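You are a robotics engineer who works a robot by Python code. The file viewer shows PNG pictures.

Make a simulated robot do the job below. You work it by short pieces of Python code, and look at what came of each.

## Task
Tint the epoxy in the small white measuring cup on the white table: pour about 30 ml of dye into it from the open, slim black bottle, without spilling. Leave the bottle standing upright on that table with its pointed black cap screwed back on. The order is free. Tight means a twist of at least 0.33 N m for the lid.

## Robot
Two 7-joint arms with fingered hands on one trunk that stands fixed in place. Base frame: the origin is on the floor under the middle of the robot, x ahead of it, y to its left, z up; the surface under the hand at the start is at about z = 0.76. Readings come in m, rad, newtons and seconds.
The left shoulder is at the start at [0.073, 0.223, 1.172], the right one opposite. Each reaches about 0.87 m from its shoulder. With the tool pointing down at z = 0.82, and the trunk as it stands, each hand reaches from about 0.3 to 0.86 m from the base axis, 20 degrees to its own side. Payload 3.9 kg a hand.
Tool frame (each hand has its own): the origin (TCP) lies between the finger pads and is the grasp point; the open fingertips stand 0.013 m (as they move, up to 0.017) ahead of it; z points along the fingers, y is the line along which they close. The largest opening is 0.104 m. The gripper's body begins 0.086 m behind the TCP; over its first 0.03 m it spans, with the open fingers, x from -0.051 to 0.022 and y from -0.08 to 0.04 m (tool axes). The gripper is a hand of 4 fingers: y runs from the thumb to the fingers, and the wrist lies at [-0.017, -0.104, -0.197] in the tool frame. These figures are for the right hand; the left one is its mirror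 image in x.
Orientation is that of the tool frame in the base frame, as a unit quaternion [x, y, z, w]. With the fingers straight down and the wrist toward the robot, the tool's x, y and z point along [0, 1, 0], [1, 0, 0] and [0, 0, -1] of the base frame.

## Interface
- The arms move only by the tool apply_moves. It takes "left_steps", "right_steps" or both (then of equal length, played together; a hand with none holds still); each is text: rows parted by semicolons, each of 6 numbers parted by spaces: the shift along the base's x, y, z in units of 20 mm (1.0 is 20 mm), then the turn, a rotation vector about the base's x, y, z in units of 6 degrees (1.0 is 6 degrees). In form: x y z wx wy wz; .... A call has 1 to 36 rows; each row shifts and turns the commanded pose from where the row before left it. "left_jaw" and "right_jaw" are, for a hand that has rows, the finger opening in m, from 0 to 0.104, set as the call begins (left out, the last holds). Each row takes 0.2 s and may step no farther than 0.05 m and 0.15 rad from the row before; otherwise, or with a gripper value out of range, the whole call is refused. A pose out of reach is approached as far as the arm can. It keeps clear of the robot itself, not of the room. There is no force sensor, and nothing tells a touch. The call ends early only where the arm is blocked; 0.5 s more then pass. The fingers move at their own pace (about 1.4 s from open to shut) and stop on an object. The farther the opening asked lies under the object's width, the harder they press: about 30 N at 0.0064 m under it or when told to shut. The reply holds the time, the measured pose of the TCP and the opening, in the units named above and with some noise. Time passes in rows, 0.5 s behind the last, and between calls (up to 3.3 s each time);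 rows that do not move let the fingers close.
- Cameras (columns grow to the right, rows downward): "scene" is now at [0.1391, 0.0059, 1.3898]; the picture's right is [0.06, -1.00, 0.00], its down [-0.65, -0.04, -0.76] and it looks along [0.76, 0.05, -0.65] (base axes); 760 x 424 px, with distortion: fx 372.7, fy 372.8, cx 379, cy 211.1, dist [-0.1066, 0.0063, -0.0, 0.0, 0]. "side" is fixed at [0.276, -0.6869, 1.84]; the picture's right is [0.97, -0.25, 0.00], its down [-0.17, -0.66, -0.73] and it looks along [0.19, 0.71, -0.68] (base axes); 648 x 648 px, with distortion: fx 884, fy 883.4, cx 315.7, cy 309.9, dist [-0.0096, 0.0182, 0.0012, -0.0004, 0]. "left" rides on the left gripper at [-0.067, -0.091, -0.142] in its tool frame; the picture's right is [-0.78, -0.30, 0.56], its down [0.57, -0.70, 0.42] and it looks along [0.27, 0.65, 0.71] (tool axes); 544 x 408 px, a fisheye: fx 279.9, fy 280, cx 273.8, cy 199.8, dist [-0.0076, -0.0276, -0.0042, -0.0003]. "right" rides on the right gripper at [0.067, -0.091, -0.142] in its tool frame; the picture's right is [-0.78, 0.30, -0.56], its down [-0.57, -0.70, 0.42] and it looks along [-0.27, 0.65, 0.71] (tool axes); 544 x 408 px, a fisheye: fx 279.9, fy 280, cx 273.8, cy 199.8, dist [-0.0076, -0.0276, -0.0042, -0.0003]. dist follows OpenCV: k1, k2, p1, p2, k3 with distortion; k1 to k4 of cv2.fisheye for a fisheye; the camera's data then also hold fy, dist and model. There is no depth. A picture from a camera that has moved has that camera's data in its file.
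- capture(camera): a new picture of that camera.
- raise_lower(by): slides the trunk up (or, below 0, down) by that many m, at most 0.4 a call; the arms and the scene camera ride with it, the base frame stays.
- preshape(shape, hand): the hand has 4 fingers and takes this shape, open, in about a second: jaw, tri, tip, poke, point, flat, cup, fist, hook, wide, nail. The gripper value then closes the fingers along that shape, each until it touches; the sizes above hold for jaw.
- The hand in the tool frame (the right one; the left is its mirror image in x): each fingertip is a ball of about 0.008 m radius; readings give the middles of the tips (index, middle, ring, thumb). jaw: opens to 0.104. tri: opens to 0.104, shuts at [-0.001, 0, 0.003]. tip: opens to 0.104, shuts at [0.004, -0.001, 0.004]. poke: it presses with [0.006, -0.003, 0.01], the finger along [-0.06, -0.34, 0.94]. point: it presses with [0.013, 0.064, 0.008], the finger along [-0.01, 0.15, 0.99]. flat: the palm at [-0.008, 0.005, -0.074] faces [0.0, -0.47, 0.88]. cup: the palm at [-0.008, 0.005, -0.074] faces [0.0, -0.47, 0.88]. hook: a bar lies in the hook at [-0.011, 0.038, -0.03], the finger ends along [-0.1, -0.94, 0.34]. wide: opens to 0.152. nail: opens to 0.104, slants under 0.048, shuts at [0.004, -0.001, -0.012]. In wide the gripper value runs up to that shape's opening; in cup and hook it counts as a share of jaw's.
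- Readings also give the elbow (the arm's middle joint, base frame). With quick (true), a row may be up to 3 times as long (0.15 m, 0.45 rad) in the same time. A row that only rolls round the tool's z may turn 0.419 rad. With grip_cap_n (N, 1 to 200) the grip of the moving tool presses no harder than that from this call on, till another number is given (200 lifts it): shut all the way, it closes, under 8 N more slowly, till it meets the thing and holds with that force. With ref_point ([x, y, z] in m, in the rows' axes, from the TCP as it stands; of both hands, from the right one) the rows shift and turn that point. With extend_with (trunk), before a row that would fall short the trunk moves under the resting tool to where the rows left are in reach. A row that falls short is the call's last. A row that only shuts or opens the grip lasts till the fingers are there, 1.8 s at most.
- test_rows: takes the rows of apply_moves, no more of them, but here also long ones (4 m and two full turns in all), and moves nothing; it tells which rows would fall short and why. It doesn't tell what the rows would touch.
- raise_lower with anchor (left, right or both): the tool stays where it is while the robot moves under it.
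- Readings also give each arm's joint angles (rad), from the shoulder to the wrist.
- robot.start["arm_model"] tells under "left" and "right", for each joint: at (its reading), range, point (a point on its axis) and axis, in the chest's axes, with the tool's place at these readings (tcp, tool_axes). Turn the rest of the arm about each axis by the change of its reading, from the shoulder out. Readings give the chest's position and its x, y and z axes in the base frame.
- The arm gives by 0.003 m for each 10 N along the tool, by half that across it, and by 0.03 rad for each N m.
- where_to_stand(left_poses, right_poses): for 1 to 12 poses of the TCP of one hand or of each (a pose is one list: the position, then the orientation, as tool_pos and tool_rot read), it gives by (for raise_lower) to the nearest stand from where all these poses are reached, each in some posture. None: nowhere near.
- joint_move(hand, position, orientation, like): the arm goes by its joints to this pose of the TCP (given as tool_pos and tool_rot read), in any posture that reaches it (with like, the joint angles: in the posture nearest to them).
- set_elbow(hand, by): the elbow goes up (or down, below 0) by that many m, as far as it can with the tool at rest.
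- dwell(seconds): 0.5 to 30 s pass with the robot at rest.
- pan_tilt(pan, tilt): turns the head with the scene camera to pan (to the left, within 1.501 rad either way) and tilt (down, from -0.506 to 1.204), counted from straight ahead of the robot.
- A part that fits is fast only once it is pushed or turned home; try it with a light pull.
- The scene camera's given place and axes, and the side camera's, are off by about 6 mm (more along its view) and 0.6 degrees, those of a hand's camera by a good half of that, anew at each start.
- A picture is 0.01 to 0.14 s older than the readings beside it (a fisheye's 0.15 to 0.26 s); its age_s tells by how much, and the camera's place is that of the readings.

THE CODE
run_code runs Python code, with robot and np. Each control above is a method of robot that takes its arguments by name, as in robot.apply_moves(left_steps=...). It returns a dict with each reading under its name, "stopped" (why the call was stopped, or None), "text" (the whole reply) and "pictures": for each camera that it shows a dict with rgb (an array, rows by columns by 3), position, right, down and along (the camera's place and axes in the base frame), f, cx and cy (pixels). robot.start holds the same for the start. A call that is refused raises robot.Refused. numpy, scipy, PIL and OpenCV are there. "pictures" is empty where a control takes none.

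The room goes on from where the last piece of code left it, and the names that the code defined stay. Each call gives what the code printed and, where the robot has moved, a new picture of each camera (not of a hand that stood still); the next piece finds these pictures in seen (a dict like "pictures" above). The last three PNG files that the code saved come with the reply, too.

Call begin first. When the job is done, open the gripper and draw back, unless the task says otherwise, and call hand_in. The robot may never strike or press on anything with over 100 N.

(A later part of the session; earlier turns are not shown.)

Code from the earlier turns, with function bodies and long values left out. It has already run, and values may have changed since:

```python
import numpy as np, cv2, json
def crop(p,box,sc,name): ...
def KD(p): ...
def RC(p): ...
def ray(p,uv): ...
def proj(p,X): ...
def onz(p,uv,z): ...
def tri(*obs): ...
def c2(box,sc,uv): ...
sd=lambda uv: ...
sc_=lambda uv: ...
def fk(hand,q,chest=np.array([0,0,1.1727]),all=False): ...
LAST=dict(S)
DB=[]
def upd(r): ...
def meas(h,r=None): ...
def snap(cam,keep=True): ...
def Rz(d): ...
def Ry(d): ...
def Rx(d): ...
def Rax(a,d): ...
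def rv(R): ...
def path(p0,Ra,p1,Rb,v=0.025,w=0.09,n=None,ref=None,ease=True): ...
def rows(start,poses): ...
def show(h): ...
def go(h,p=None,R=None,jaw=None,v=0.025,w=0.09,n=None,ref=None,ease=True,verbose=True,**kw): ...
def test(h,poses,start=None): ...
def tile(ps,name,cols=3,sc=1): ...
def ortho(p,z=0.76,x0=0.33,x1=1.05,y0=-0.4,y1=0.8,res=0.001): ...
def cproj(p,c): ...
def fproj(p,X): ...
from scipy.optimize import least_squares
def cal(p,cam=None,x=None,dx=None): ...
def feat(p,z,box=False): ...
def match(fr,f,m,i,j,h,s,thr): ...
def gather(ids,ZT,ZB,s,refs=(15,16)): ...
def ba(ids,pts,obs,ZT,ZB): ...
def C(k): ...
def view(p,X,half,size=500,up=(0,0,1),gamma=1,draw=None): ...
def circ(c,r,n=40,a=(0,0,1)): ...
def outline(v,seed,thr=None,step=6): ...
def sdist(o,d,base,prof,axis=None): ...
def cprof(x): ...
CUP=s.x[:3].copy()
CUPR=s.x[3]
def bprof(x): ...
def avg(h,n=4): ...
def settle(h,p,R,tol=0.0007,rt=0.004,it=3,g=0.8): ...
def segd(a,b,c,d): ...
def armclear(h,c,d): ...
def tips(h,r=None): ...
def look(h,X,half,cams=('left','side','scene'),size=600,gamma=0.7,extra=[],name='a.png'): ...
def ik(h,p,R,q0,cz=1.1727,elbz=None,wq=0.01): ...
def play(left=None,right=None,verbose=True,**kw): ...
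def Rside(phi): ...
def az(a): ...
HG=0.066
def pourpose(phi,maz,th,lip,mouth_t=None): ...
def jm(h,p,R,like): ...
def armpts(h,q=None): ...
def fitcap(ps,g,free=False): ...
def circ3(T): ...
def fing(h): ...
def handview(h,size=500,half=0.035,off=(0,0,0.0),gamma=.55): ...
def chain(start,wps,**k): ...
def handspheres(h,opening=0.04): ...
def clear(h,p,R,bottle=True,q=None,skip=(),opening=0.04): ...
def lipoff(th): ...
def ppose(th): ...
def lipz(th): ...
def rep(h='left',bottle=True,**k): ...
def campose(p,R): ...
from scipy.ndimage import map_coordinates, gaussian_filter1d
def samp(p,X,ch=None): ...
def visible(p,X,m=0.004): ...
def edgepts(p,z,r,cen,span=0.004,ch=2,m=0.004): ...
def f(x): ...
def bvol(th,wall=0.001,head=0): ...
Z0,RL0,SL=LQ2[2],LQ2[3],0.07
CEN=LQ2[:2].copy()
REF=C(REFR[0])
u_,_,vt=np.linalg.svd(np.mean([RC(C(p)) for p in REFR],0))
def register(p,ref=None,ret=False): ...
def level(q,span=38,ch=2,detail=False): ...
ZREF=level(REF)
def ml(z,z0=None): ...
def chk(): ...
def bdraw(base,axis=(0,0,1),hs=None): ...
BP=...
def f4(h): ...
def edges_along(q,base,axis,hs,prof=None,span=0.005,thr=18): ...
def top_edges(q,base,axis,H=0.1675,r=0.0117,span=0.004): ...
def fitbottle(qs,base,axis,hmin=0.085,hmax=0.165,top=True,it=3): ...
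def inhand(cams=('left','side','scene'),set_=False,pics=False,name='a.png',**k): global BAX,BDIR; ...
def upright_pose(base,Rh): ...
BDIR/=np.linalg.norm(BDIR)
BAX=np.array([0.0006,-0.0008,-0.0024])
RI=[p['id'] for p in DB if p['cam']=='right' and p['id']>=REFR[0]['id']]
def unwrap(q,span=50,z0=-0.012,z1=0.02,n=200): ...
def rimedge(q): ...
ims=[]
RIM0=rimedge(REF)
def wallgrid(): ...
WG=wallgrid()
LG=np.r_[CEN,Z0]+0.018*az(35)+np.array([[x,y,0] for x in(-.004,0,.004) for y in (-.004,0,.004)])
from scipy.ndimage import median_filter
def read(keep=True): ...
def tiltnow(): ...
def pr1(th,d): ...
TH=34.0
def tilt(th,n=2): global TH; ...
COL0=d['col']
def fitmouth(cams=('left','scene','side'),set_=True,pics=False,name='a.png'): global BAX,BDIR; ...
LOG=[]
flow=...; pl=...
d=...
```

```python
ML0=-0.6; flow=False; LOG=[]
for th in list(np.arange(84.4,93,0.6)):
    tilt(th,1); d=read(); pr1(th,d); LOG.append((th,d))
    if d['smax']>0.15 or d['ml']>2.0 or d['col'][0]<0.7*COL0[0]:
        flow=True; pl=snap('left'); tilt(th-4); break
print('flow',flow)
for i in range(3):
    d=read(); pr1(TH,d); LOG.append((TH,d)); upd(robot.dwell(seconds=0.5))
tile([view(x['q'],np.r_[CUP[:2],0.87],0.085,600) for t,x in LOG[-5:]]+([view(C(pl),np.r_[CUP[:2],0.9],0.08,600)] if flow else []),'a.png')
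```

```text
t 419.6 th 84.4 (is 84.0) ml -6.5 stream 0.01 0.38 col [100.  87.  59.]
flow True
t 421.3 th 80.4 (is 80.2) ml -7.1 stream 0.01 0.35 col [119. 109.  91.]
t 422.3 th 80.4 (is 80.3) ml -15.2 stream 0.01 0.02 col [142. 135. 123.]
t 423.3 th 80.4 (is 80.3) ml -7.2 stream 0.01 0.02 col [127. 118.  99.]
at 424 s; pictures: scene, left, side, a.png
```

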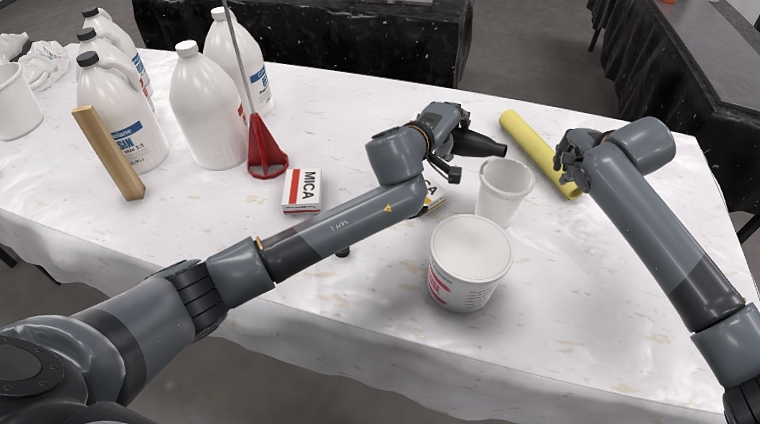

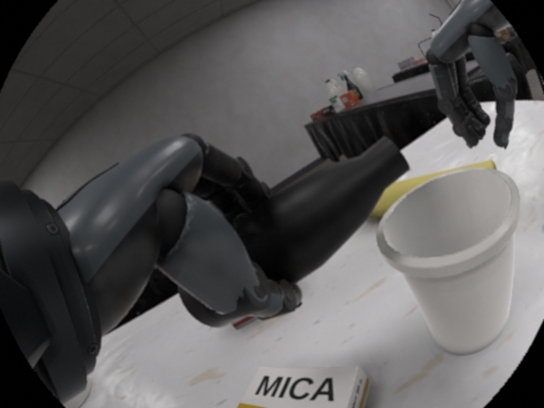

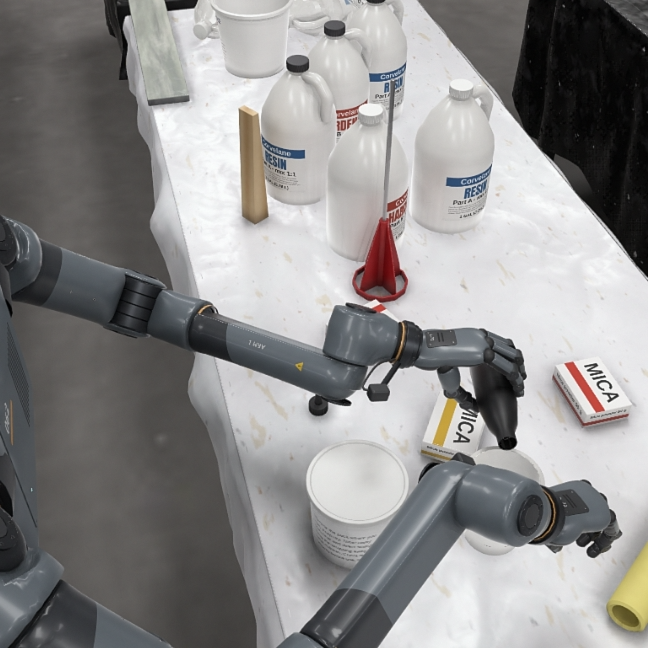

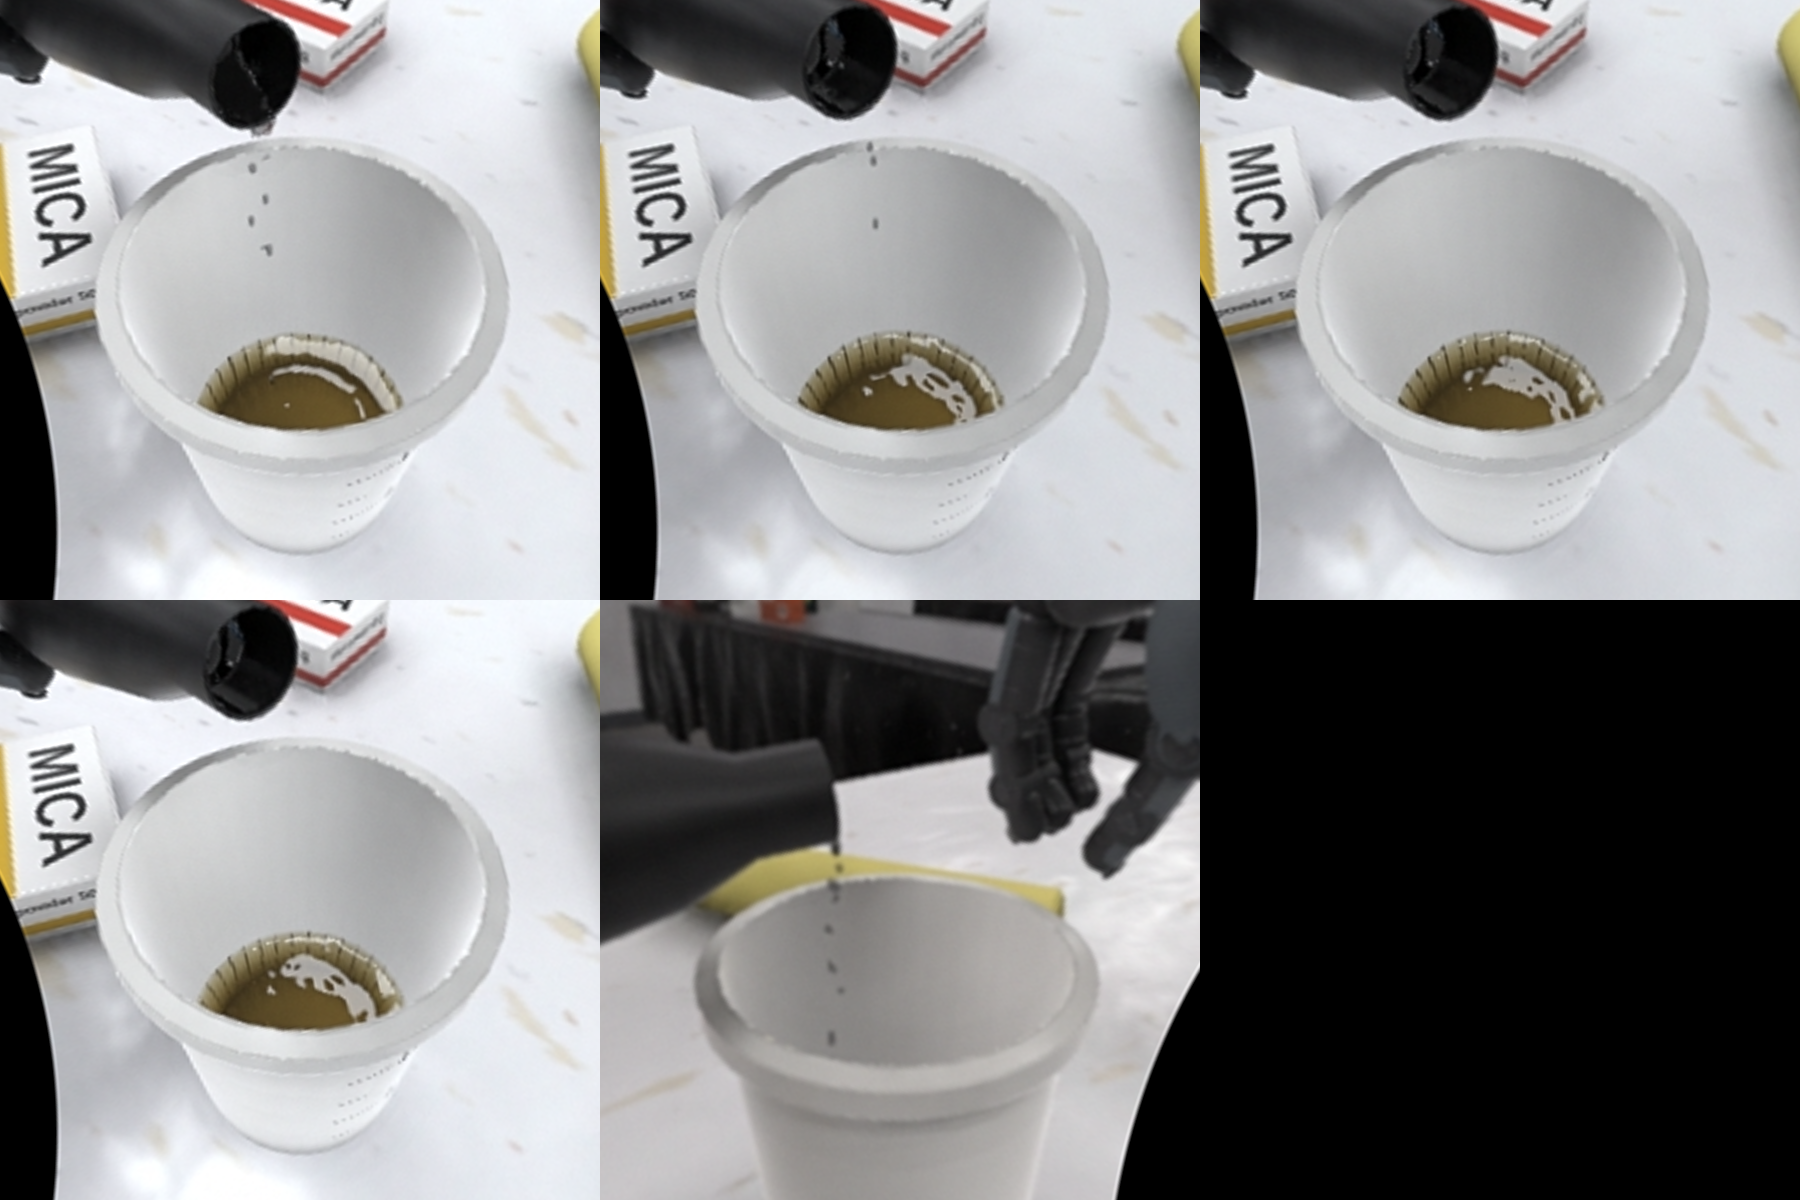

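```python
Q=[x['q'] for t,x in LOG]
for i in range(3):
    upd(robot.dwell(seconds=1.5)); d=read(); pr1(TH,d); Q.append(d['q'])
tile([unwrap(REF)]+[unwrap(q) for q in Q],'a.png',cols=2,sc=1.6)
tile([view(q,np.r_[CEN,Z0]+0.02*az(35),0.05,700) for q in (REF,Q[-1])],'b.png',cols=2)
```

```text
t 425.5 th 80.4 (is 80.3) ml -7.2 stream 0.01 0.02 col [120. 111.  93.]
t 427.0 th 80.4 (is 80.3) ml -7.1 stream 0.01 0.02 col [114. 105.  89.]
t 428.5 th 80.4 (is 80.3) ml -7.0 stream 0.01 0.02 col [118. 109.  91.]
at 428 s; pictures: scene, side, a.png, b.png
```

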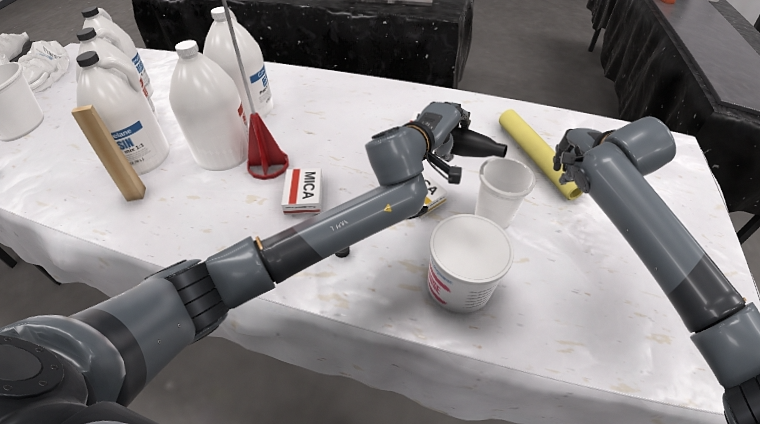

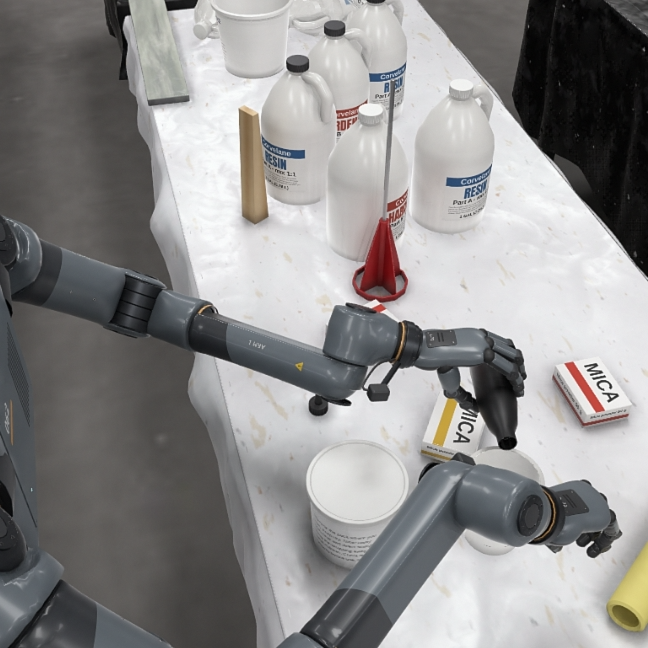

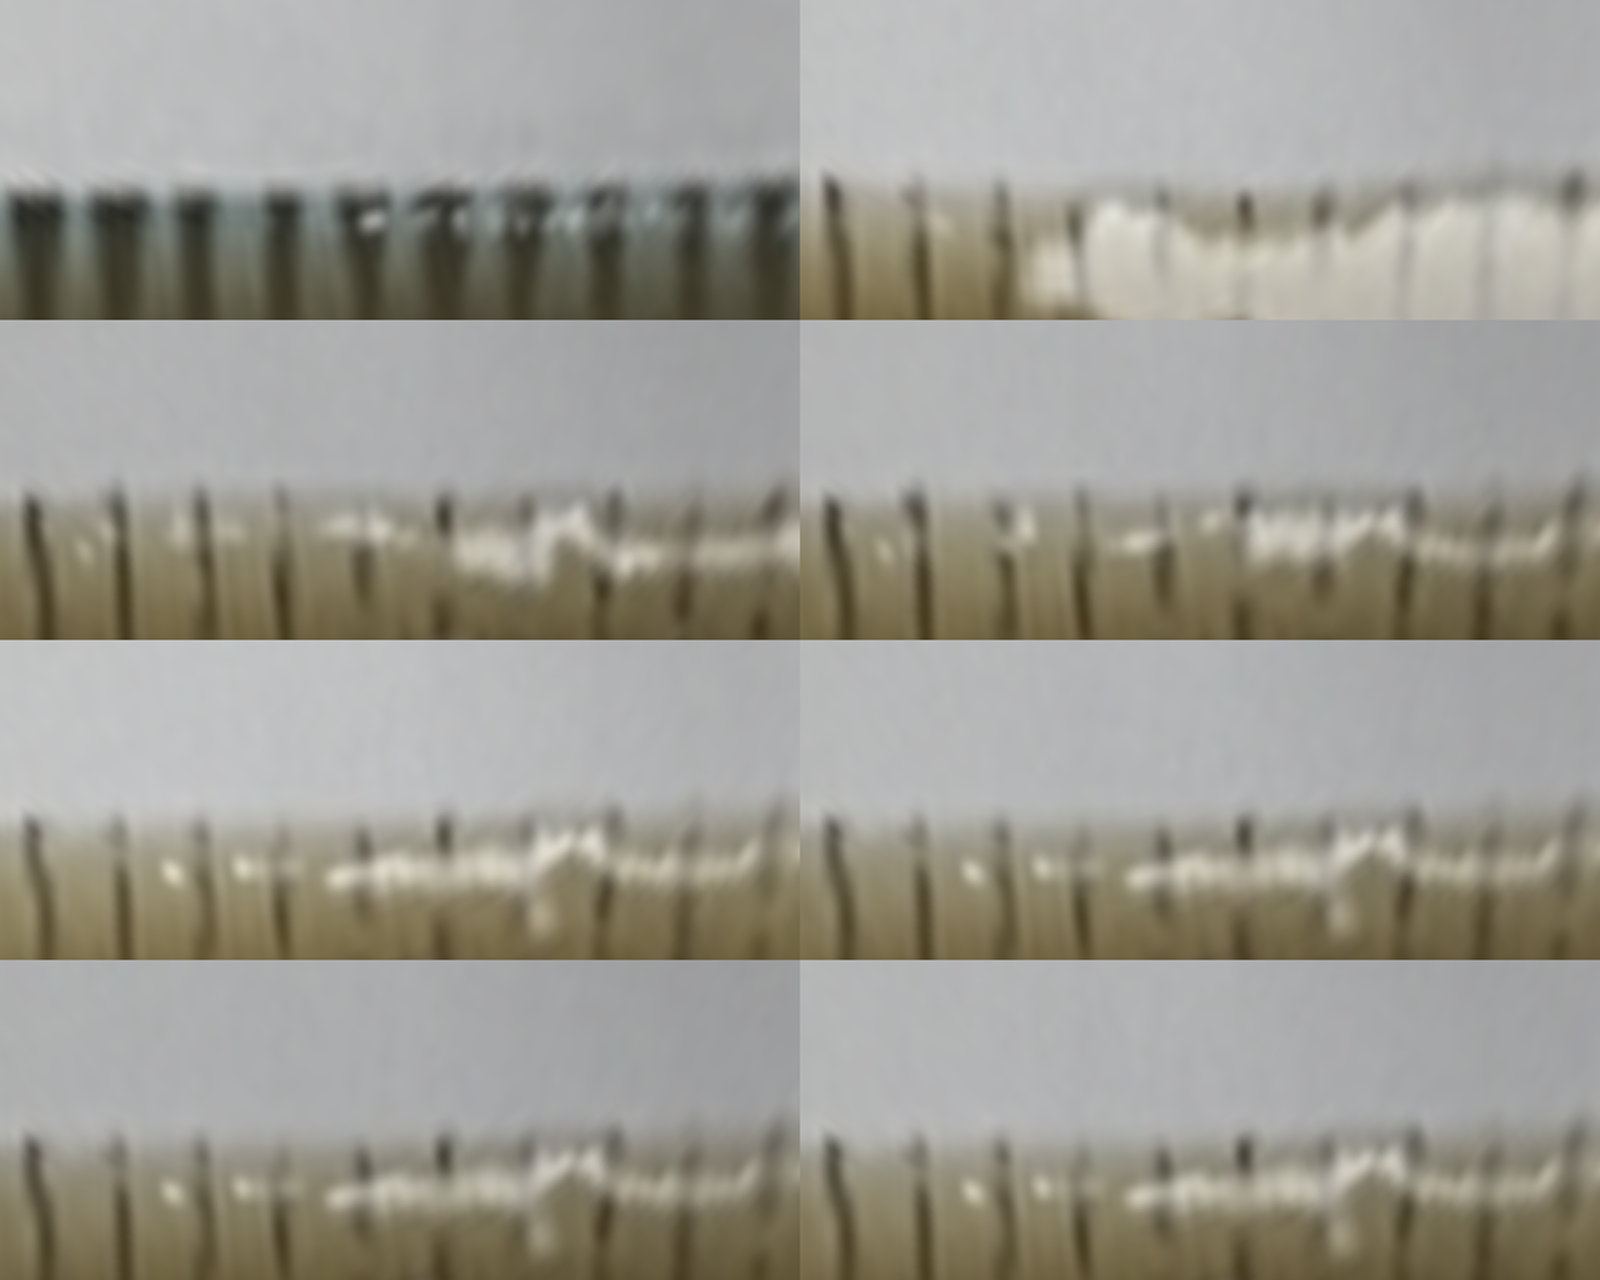

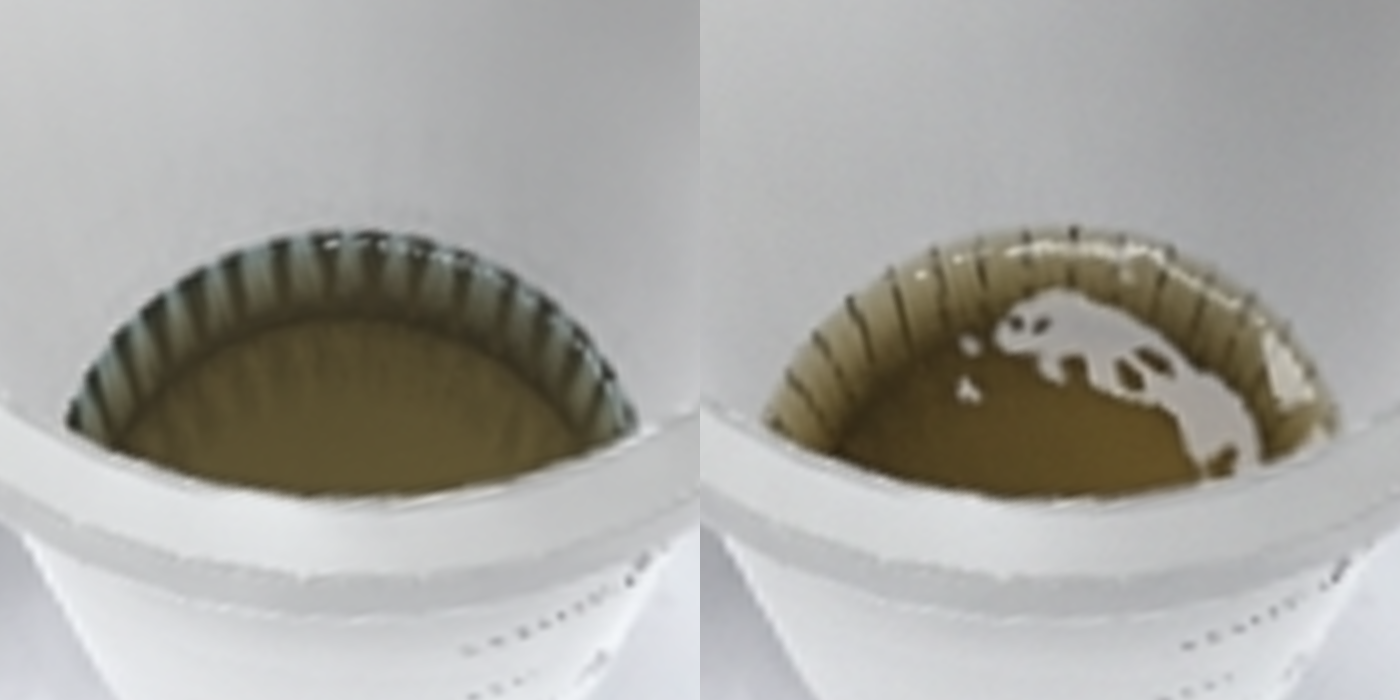

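```python
ZS=np.linspace(Z0-0.008,Z0+0.024,161)
def profs(q,span=44):
    d=CEN-REF['position'][:2]; a0=np.degrees(np.arctan2(d[1],d[0])); A=np.radians(np.arange(a0-span,a0+span+.1,1.))
    dz=1.45*(rimedge(q)-RIM0); z=ZS-dz; r=RL0+SL*(z-Z0)
    X=np.stack([CEN[0]+r[:,None]*np.cos(A),CEN[1]+r[:,None]*np.sin(A),z[:,None]+0*A],-1)
    g=samp(q,X,2); return g/np.median(g[-45:],0)
def lev2(q,ths=(0.93,0.88,0.8,0.7)):
    g=profs(q); out=[]
    for t in ths:
        zz=[]
        for c in g.T:
            if c[-35:].min()<0.93: continue
            k=np.where(c<t)[0]
            if len(k)==0: continue
            k=k[-1]; zz.append(ZS[k]+0.0002*(t-c[k])/(c[k+1]-c[k]))
        out.append((np.median(zz)-ZREF)*1000 if len(zz)>15 else np.nan)
    m=np.median(g,1); gr=gaussian_filter1d(m,2,order=1); k0=np.where(m<0.95)[0][-1]; k=k0-14+np.argmax(gr[k0-14:k0+3])
    out.append((ZS[k]+0.0002*.5*(gr[k-1]-gr[k+1])/(gr[k-1]-2*gr[k]+gr[k+1])-ZREF)*1000)
    return np.round(out,2)
import matplotlib; matplotlib.use('Agg'); import matplotlib.pyplot as plt
plt.figure(figsize=(10,6))
for nm,q in [('ref',REF)]+[('q%d'%i,q) for i,q in enumerate(Q)]:
    print(nm,lev2(q)); plt.plot((ZS-ZREF)*1000,np.median(profs(q),1),label=nm)
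plt.legend();plt.grid();plt.xlim(-8,10);plt.savefig('a.png');plt.close()
def tiltpic(p):
    "bottle tilt from one left picture: the lower outline and the mouth, grasp point held fixed"
    q=C(p); pos,R=meas('left',p['r']); R=RC(q).T@CRL; pos=q['position']-R@CTL; ax_t=BDIR.copy(); G0=np.array([-0.0005,-0.0002,-0.0026])
    for it in range(3):
        base=pos+R@(G0-ax_t*HG); axis=R@ax_t
        u=edges_along(q,base,axis,np.arange(0.11,0.166,0.001),span=0.004,thr=40)
        d=ray(q,u); side=np.cross(d,axis)@np.array([0,0,1.]); pc=q['position']+d*0.17; low=((pc-base)-np.outer((pc-base)@axis,axis))[:,2]<0; d=d[low]
        lat=np.cross(R.T@np.array([0,0,1.]),ax_t); lat/=np.linalg.norm(lat); up=np.cross(ax_t,lat)
        def f(x):
            a=ax_t+x[0]*up; a/=np.linalg.norm(a); return sdist(q['position'],d,pos+R@(G0-a*HG),BP,R@a)*1000
        s=least_squares(f,[0.],loss='cauchy',f_scale=0.2,x_scale=0.01,jac='3-point'); ax_t=ax_t+s.x[0]*up; ax_t/=np.linalg.norm(ax_t)
    return np.degrees(np.arccos((R@ax_t)[2])),np.degrees(np.arccos((R@BDIR)[2])),len(d)
Ls=[p for p in DB if p['cam']=='left'][-3:]+[snap('left')]
qs_=[(C(p),meas('left',p['r'])) for p in DB if p['cam']=='left']
CTL=np.mean([R.T@(q['position']-pp) for q,(pp,R) in qs_],0); u_,_,vt=np.linalg.svd(np.mean([RC(q)@R for q,(pp,R) in qs_],0)); CRL=u_@vt
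for p in Ls: print(p['id'],tiltpic(p))
```

```text
Traceback (most recent call last):
  File "code57", line 21, in <module>
    import matplotlib; matplotlib.use('Agg'); import matplotlib.pyplot as plt
    ^^^^^^^^^^^^^^^^^
ModuleNotFoundError: No module named 'matplotlib'
at 428 s; pictures: none, as the robot has not moved
```

```python
for nm,q in [('ref',REF)]+[('q%d'%i,q) for i,q in enumerate(Q)]:
    print(nm,lev2(q),np.round(np.interp(np.arange(-3,4.1,.5),(ZS-ZREF)*1000,np.median(profs(q),1)),2))
def tiltpic(p):
    "bottle tilt from one left picture: the lower outline, grasp point held fixed"
    q=C(p); R=RC(q).T@CRL; pos=q['position']-R@CTL; ax_t=BDIR.copy(); G0=np.array([-0.0005,-0.0002,-0.0026])
    for it in range(3):
        base=pos+R@(G0-ax_t*HG); axis=R@ax_t
        u=edges_along(q,base,axis,np.arange(0.11,0.166,0.001),span=0.004,thr=40)
        d=ray(q,u); pc=q['position']+d*0.17; low=((pc-base)-np.outer((pc-base)@axis,axis))[:,2]<0; d=d[low]
        lat=np.cross(R.T@np.array([0,0,1.]),ax_t); lat/=np.linalg.norm(lat); up=np.cross(ax_t,lat)
        def f(x):
            a=ax_t+x[0]*up; a/=np.linalg.norm(a); return sdist(q['position'],d,pos+R@(G0-a*HG),BP,R@a)*1000
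        s=least_squares(f,[0.],loss='cauchy',f_scale=0.2,x_scale=0.01,jac='3-point'); ax_t=ax_t+s.x[0]*up; ax_t/=np.linalg.norm(ax_t)
    return round(np.degrees(np.arccos((R@ax_t)[2])),2),round(np.degrees(np.arccos((R@BDIR)[2])),2),len(d)
print(DB[-1]['r'].keys())
CTL=[];CRL=[]
for i in range(8):
    q=C(snap('left',False)); pp,R=meas('left'); CTL.append(R.T@(q['position']-pp)); CRL.append(RC(q)@R)
CTL=np.mean(CTL,0); u_,_,vt=np.linalg.svd(np.mean(CRL,0)); CRL=u_@vt; print(CTL)
Ls=[p for p in DB if p['cam']=='left'][-3:]+[snap('left'),snap('left')]
for p in Ls: print(p['id'],tiltpic(p))
print(LAST['clock'])
```

```text
ref [ 1.4   1.    0.45 -0.01  0.21] [0.55 0.58 0.56 0.55 0.58 0.62 0.7  0.81 0.88 0.94 0.97 0.98 0.99 0.99 0.99]
q0 [ 0.71 -0.1  -1.19 -2.86 -0.67] [0.73 0.75 0.77 0.8  0.83 0.86 0.89 0.92 0.95 0.97 0.99 1.   1.   1.01 1.01]
q1 [ 1.81  1.05 -0.18 -2.8   1.08] [0.76 0.73 0.73 0.74 0.75 0.78 0.81 0.84 0.88 0.91 0.94 0.97 0.99 1.   1.  ]
q2 [ 1.96  1.3  -0.06 -2.61  1.44] [0.72 0.72 0.72 0.73 0.75 0.77 0.8  0.83 0.86 0.9  0.93 0.96 0.98 0.99 1.  ]
q3 [ 1.33  0.71 -0.41 -4.18  0.78] [0.74 0.73 0.74 0.75 0.77 0.79 0.83 0.86 0.9  0.94 0.97 0.98 1.   1.   1.  ]
q4 [ 1.3   0.67 -0.38 -3.16  0.75] [0.74 0.72 0.73 0.74 0.76 0.79 0.83 0.87 0.91 0.94 0.97 0.98 1.   1.   1.  ]
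q5 [ 1.31  0.7  -0.34 -2.89  0.68] [0.74 0.72 0.73 0.74 0.76 0.79 0.83 0.86 0.91 0.94 0.97 0.98 0.99 1.   1.  ]
q6 [ 1.35  0.69 -0.34 -2.93  0.53] [0.73 0.72 0.73 0.74 0.76 0.79 0.83 0.86 0.91 0.94 0.97 0.98 0.99 1.   1.  ]
dict_keys(['stopped', 'taken'])
[-0.0686 -0.0951 -0.1423]
157 (np.float64(66.89), np.float64(66.65), 54)
176 (np.float64(84.97), np.float64(83.48), 55)
180 (np.float64(85.65), np.float64(84.15), 53)
187 (np.float64(81.65), np.float64(80.28), 53)
188 (np.float64(81.66), np.float64(80.28), 54)
428.5
at 428 s; pictures: none, as the robot has not moved
```

```python
def read2():
    p=snap('right'); q=register(p); l=lev2(q)
    g=samp(q,WG); rel=g/median_filter(g,size=(1,61),mode='nearest'); st=np.clip(1-rel-0.03,0,None).sum(1).mean()
    col=np.array([samp(q,LG,c).mean() for c in range(3)])
    print('t %.1f TH %.1f is %.2f lev'%(LAST['clock'],TH,tiltnow()),l,'stream %.2f'%st,np.round(col)); return dict(q=q,l=l,st=st)
def pour(th,tmax,stop,back=4.0):
    L=[]; tilt(th-1.2,4); tilt(th,2); t0=LAST['clock']
    try:
        while True:
            d=read2(); L.append(d)
            if d['l'][1]>stop or LAST['clock']-t0>tmax: break
            upd(robot.dwell(seconds=0.5))
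        pl=snap('left')
    finally:
        tilt(th-back,2)
    print('tilt pic',tiltpic(pl))
    for i in range(3): upd(robot.dwell(seconds=1.5)); L.append(read2())
    return L,pl
L1,pl=pour(85.6,5,3.8)
tile([view(x['q'],np.r_[CUP[:2],0.87],0.085,600) for x in (L1[0],L1[2],L1[-5],L1[-4],L1[-1])]+[view(C(pl),np.r_[CUP[:2],0.9],0.08,600)],'a.png')
tile([unwrap(x) for x in (REF,Q[-1],L1[-4]['q'],L1[-1]['q'])],'b.png',cols=2,sc=1.6)
```

```text
t 430.3 TH 85.6 is 85.43 lev [ 1.46  0.89 -0.11 -2.44  1.06] stream 2.29 [106. 100.  90.]
t 431.4 TH 85.6 is 85.43 lev [ 2.14  1.37  0.39 -1.78  1.12] stream 1.01 [129. 120. 102.]
t 432.4 TH 85.6 is 85.43 lev [ 2.3   1.66  0.77 -0.47  0.98] stream 1.04 [112. 104.  87.]
t 433.4 TH 85.6 is 85.43 lev [ 2.67  2.02  1.2  -0.12  1.59] stream 0.57 [125. 114.  94.]
t 434.4 TH 85.6 is 85.43 lev [ 3.14  2.35  1.1  -2.94  2.19] stream 0.60 [114. 109.  95.]
t 435.4 TH 85.6 is 85.43 lev [ 3.12  2.39  1.15 -3.04  2.28] stream 0.50 [103.  97.  82.]
tilt pic (np.float64(86.87), np.float64(85.37), 53)
t 440.5 TH 81.6 is 81.78 lev [3.4  2.78 1.81 0.37 2.62] stream 0.00 [114. 105.  89.]
t 442.0 TH 81.6 is 81.78 lev [3.41 2.76 1.75 0.42 2.52] stream 0.00 [122. 113.  95.]
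t 443.5 TH 81.6 is 81.78 lev [3.45 2.82 1.82 0.38 2.66] stream 0.00 [115. 106.  90.]
at 443 s; pictures: scene, side, a.png, b.png
```

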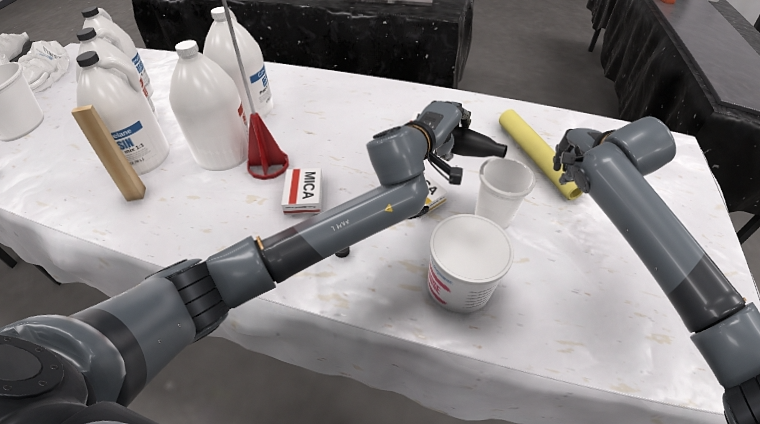

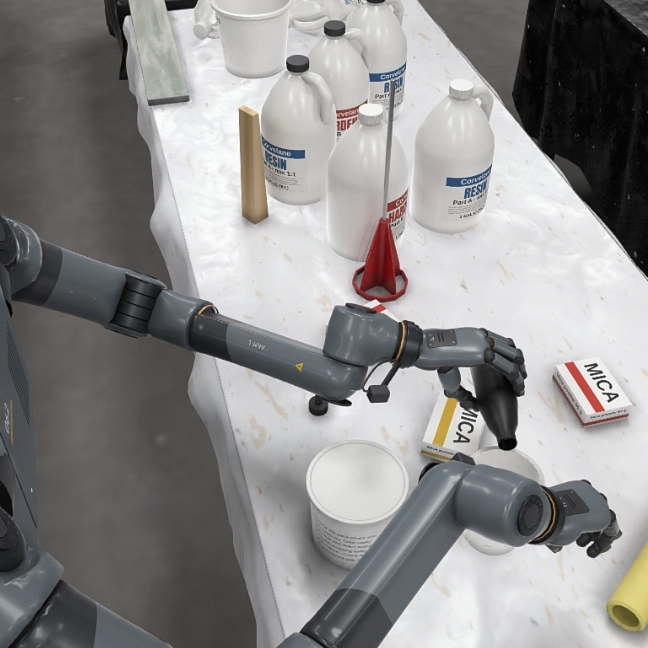

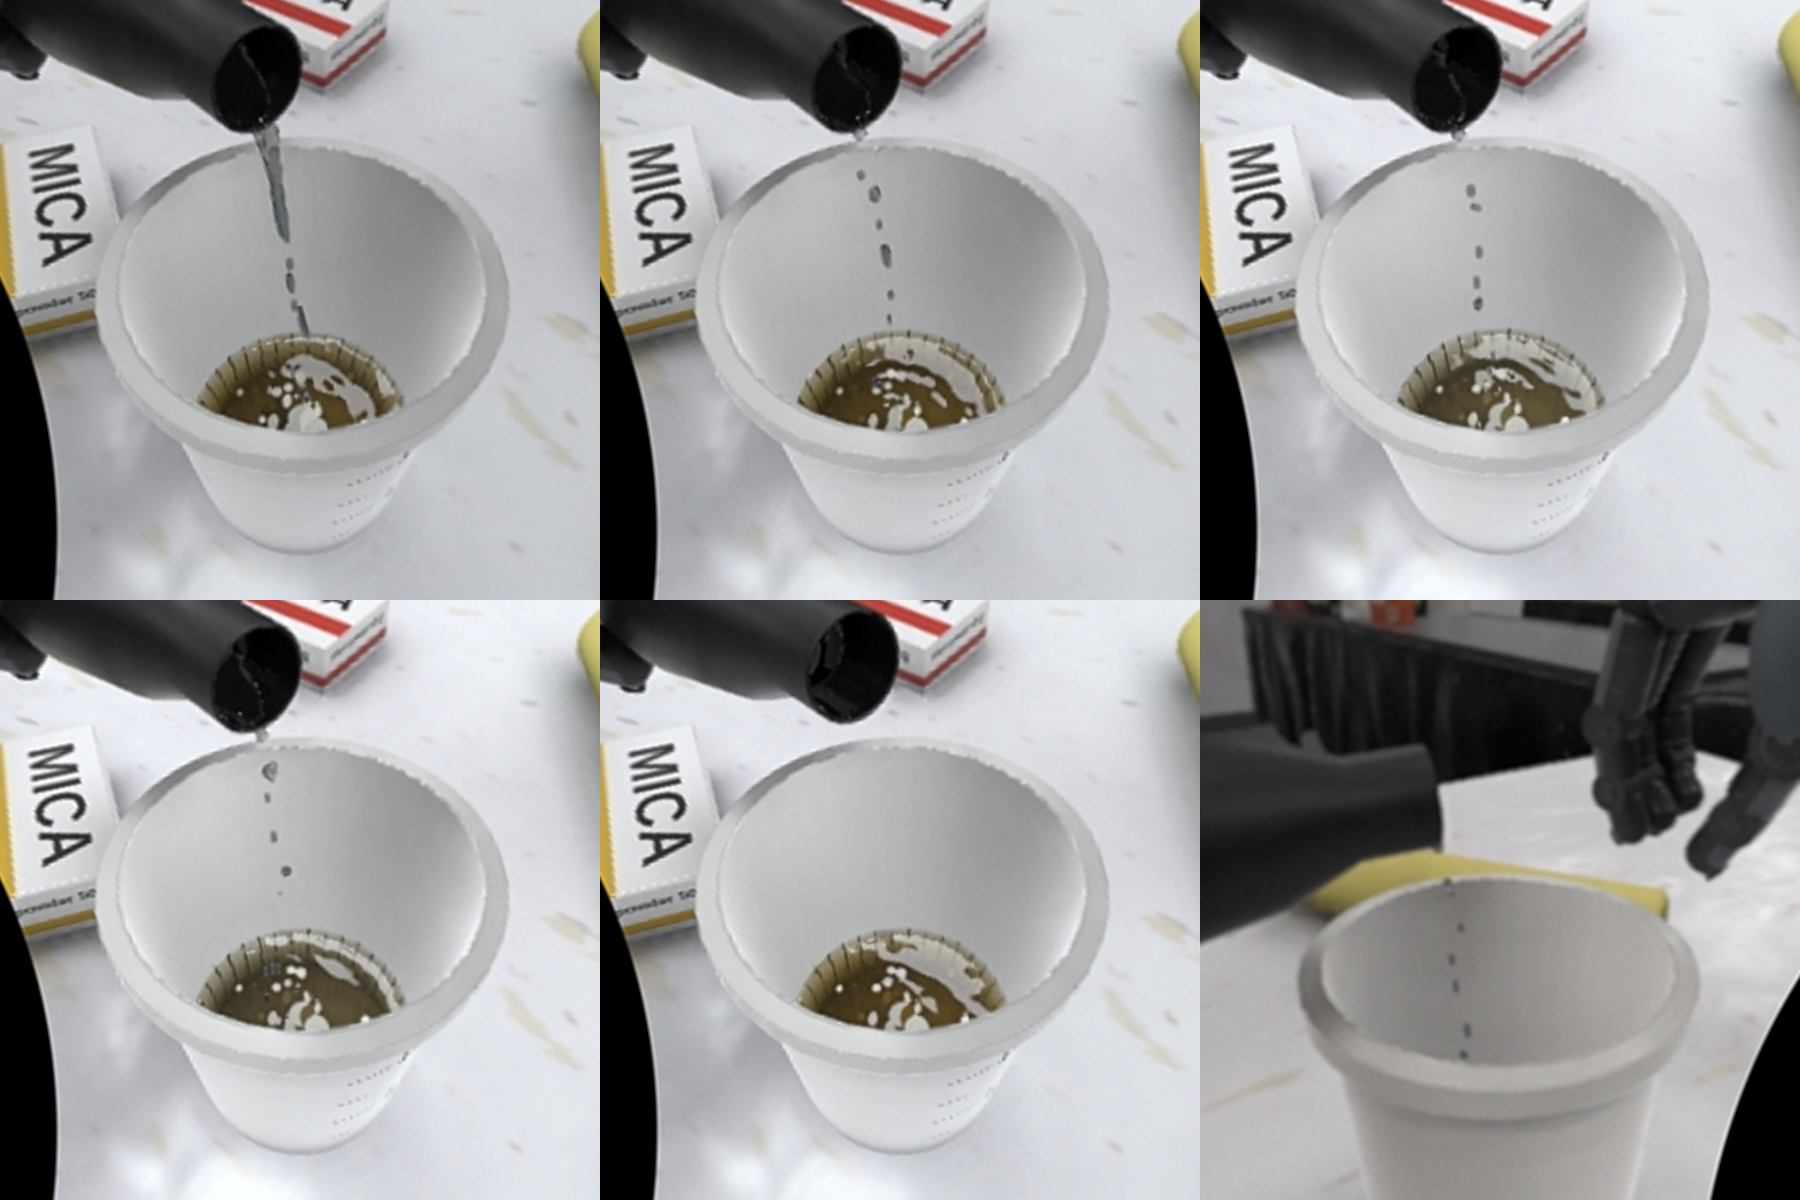

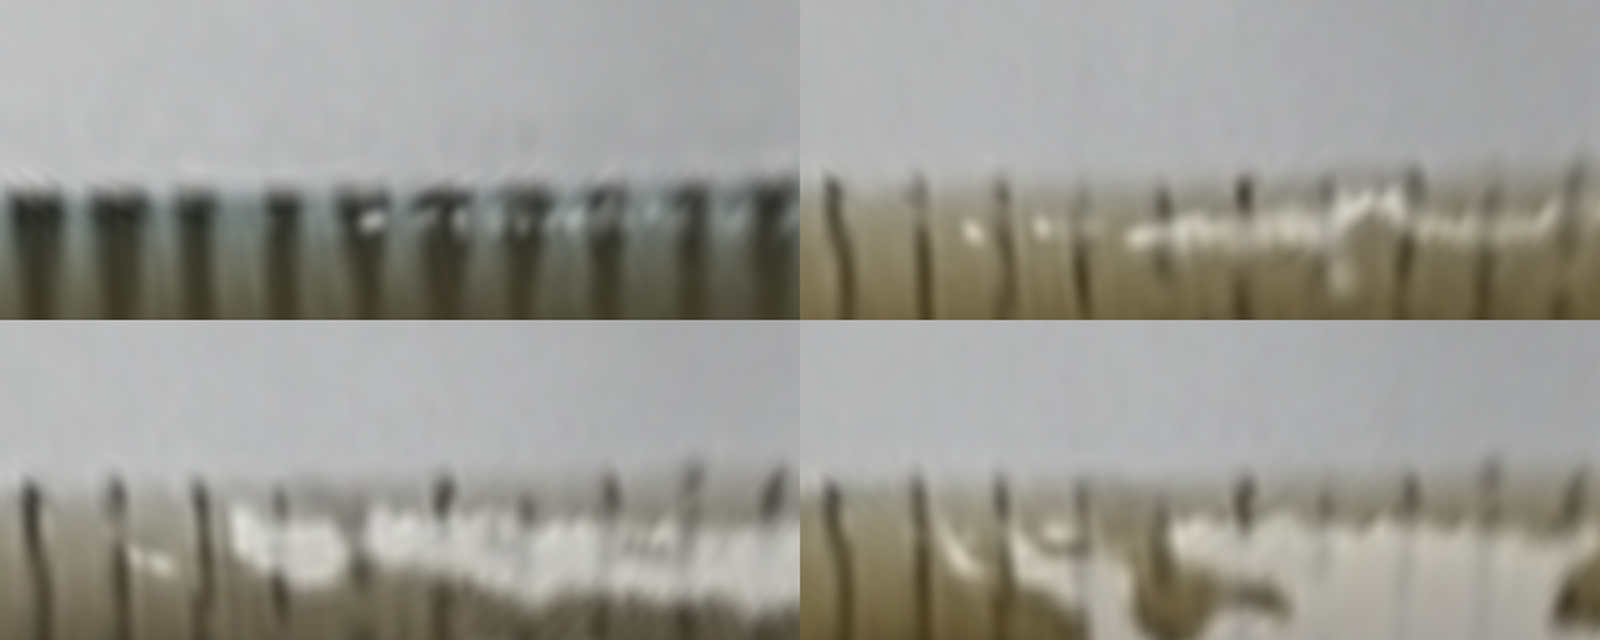

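```python
L2,pl=pour(86.9,5,5.6)
tile([view(x['q'],np.r_[CUP[:2],0.87],0.085,600) for x in (L2[0],L2[2],L2[-5],L2[-4],L2[-1])]+[view(C(pl),np.r_[CUP[:2],0.9],0.08,600)],'a.png')
tile([unwrap(x) for x in (REF,Q[-1],L1[-1]['q'],L2[-1]['q'])],'b.png',cols=2,sc=1.6)
```

```text
t 445.2 TH 86.9 is 86.71 lev [3.51 2.82 1.87 0.52 2.51] stream 1.20 [115. 106.  89.]
t 446.3 TH 86.9 is 86.71 lev [ 3.57  2.91  1.76 -1.28  2.97] stream 0.97 [118. 113. 100.]
t 447.2 TH 86.9 is 86.71 lev [ 4.4   3.77  2.64 -0.01  3.76] stream 1.14 [91. 86. 73.]
t 448.3 TH 86.9 is 86.71 lev [4.67 3.97 2.79 0.56 3.93] stream 0.32 [97. 93. 82.]
t 449.4 TH 86.9 is 86.71 lev [4.81 4.18 3.23 1.38 4.05] stream 0.44 [87. 84. 73.]
t 450.4 TH 86.9 is 86.71 lev [5.02 4.39 3.45 1.48 3.94] stream 0.48 [92. 89. 83.]
tilt pic (np.float64(88.18), np.float64(86.66), 54)
t 455.6 TH 82.9 is 82.99 lev [4.81 4.19 3.41 1.4  3.97] stream 0.00 [118. 110.  94.]
t 457.1 TH 82.9 is 82.99 lev [4.85 4.2  3.38 1.38 3.87] stream 0.00 [117. 109.  94.]
t 458.6 TH 82.9 is 82.99 lev [4.84 4.2  3.41 1.47 3.83] stream 0.00 [111. 103.  89.]
at 459 s; pictures: scene, side, a.png, b.png
```

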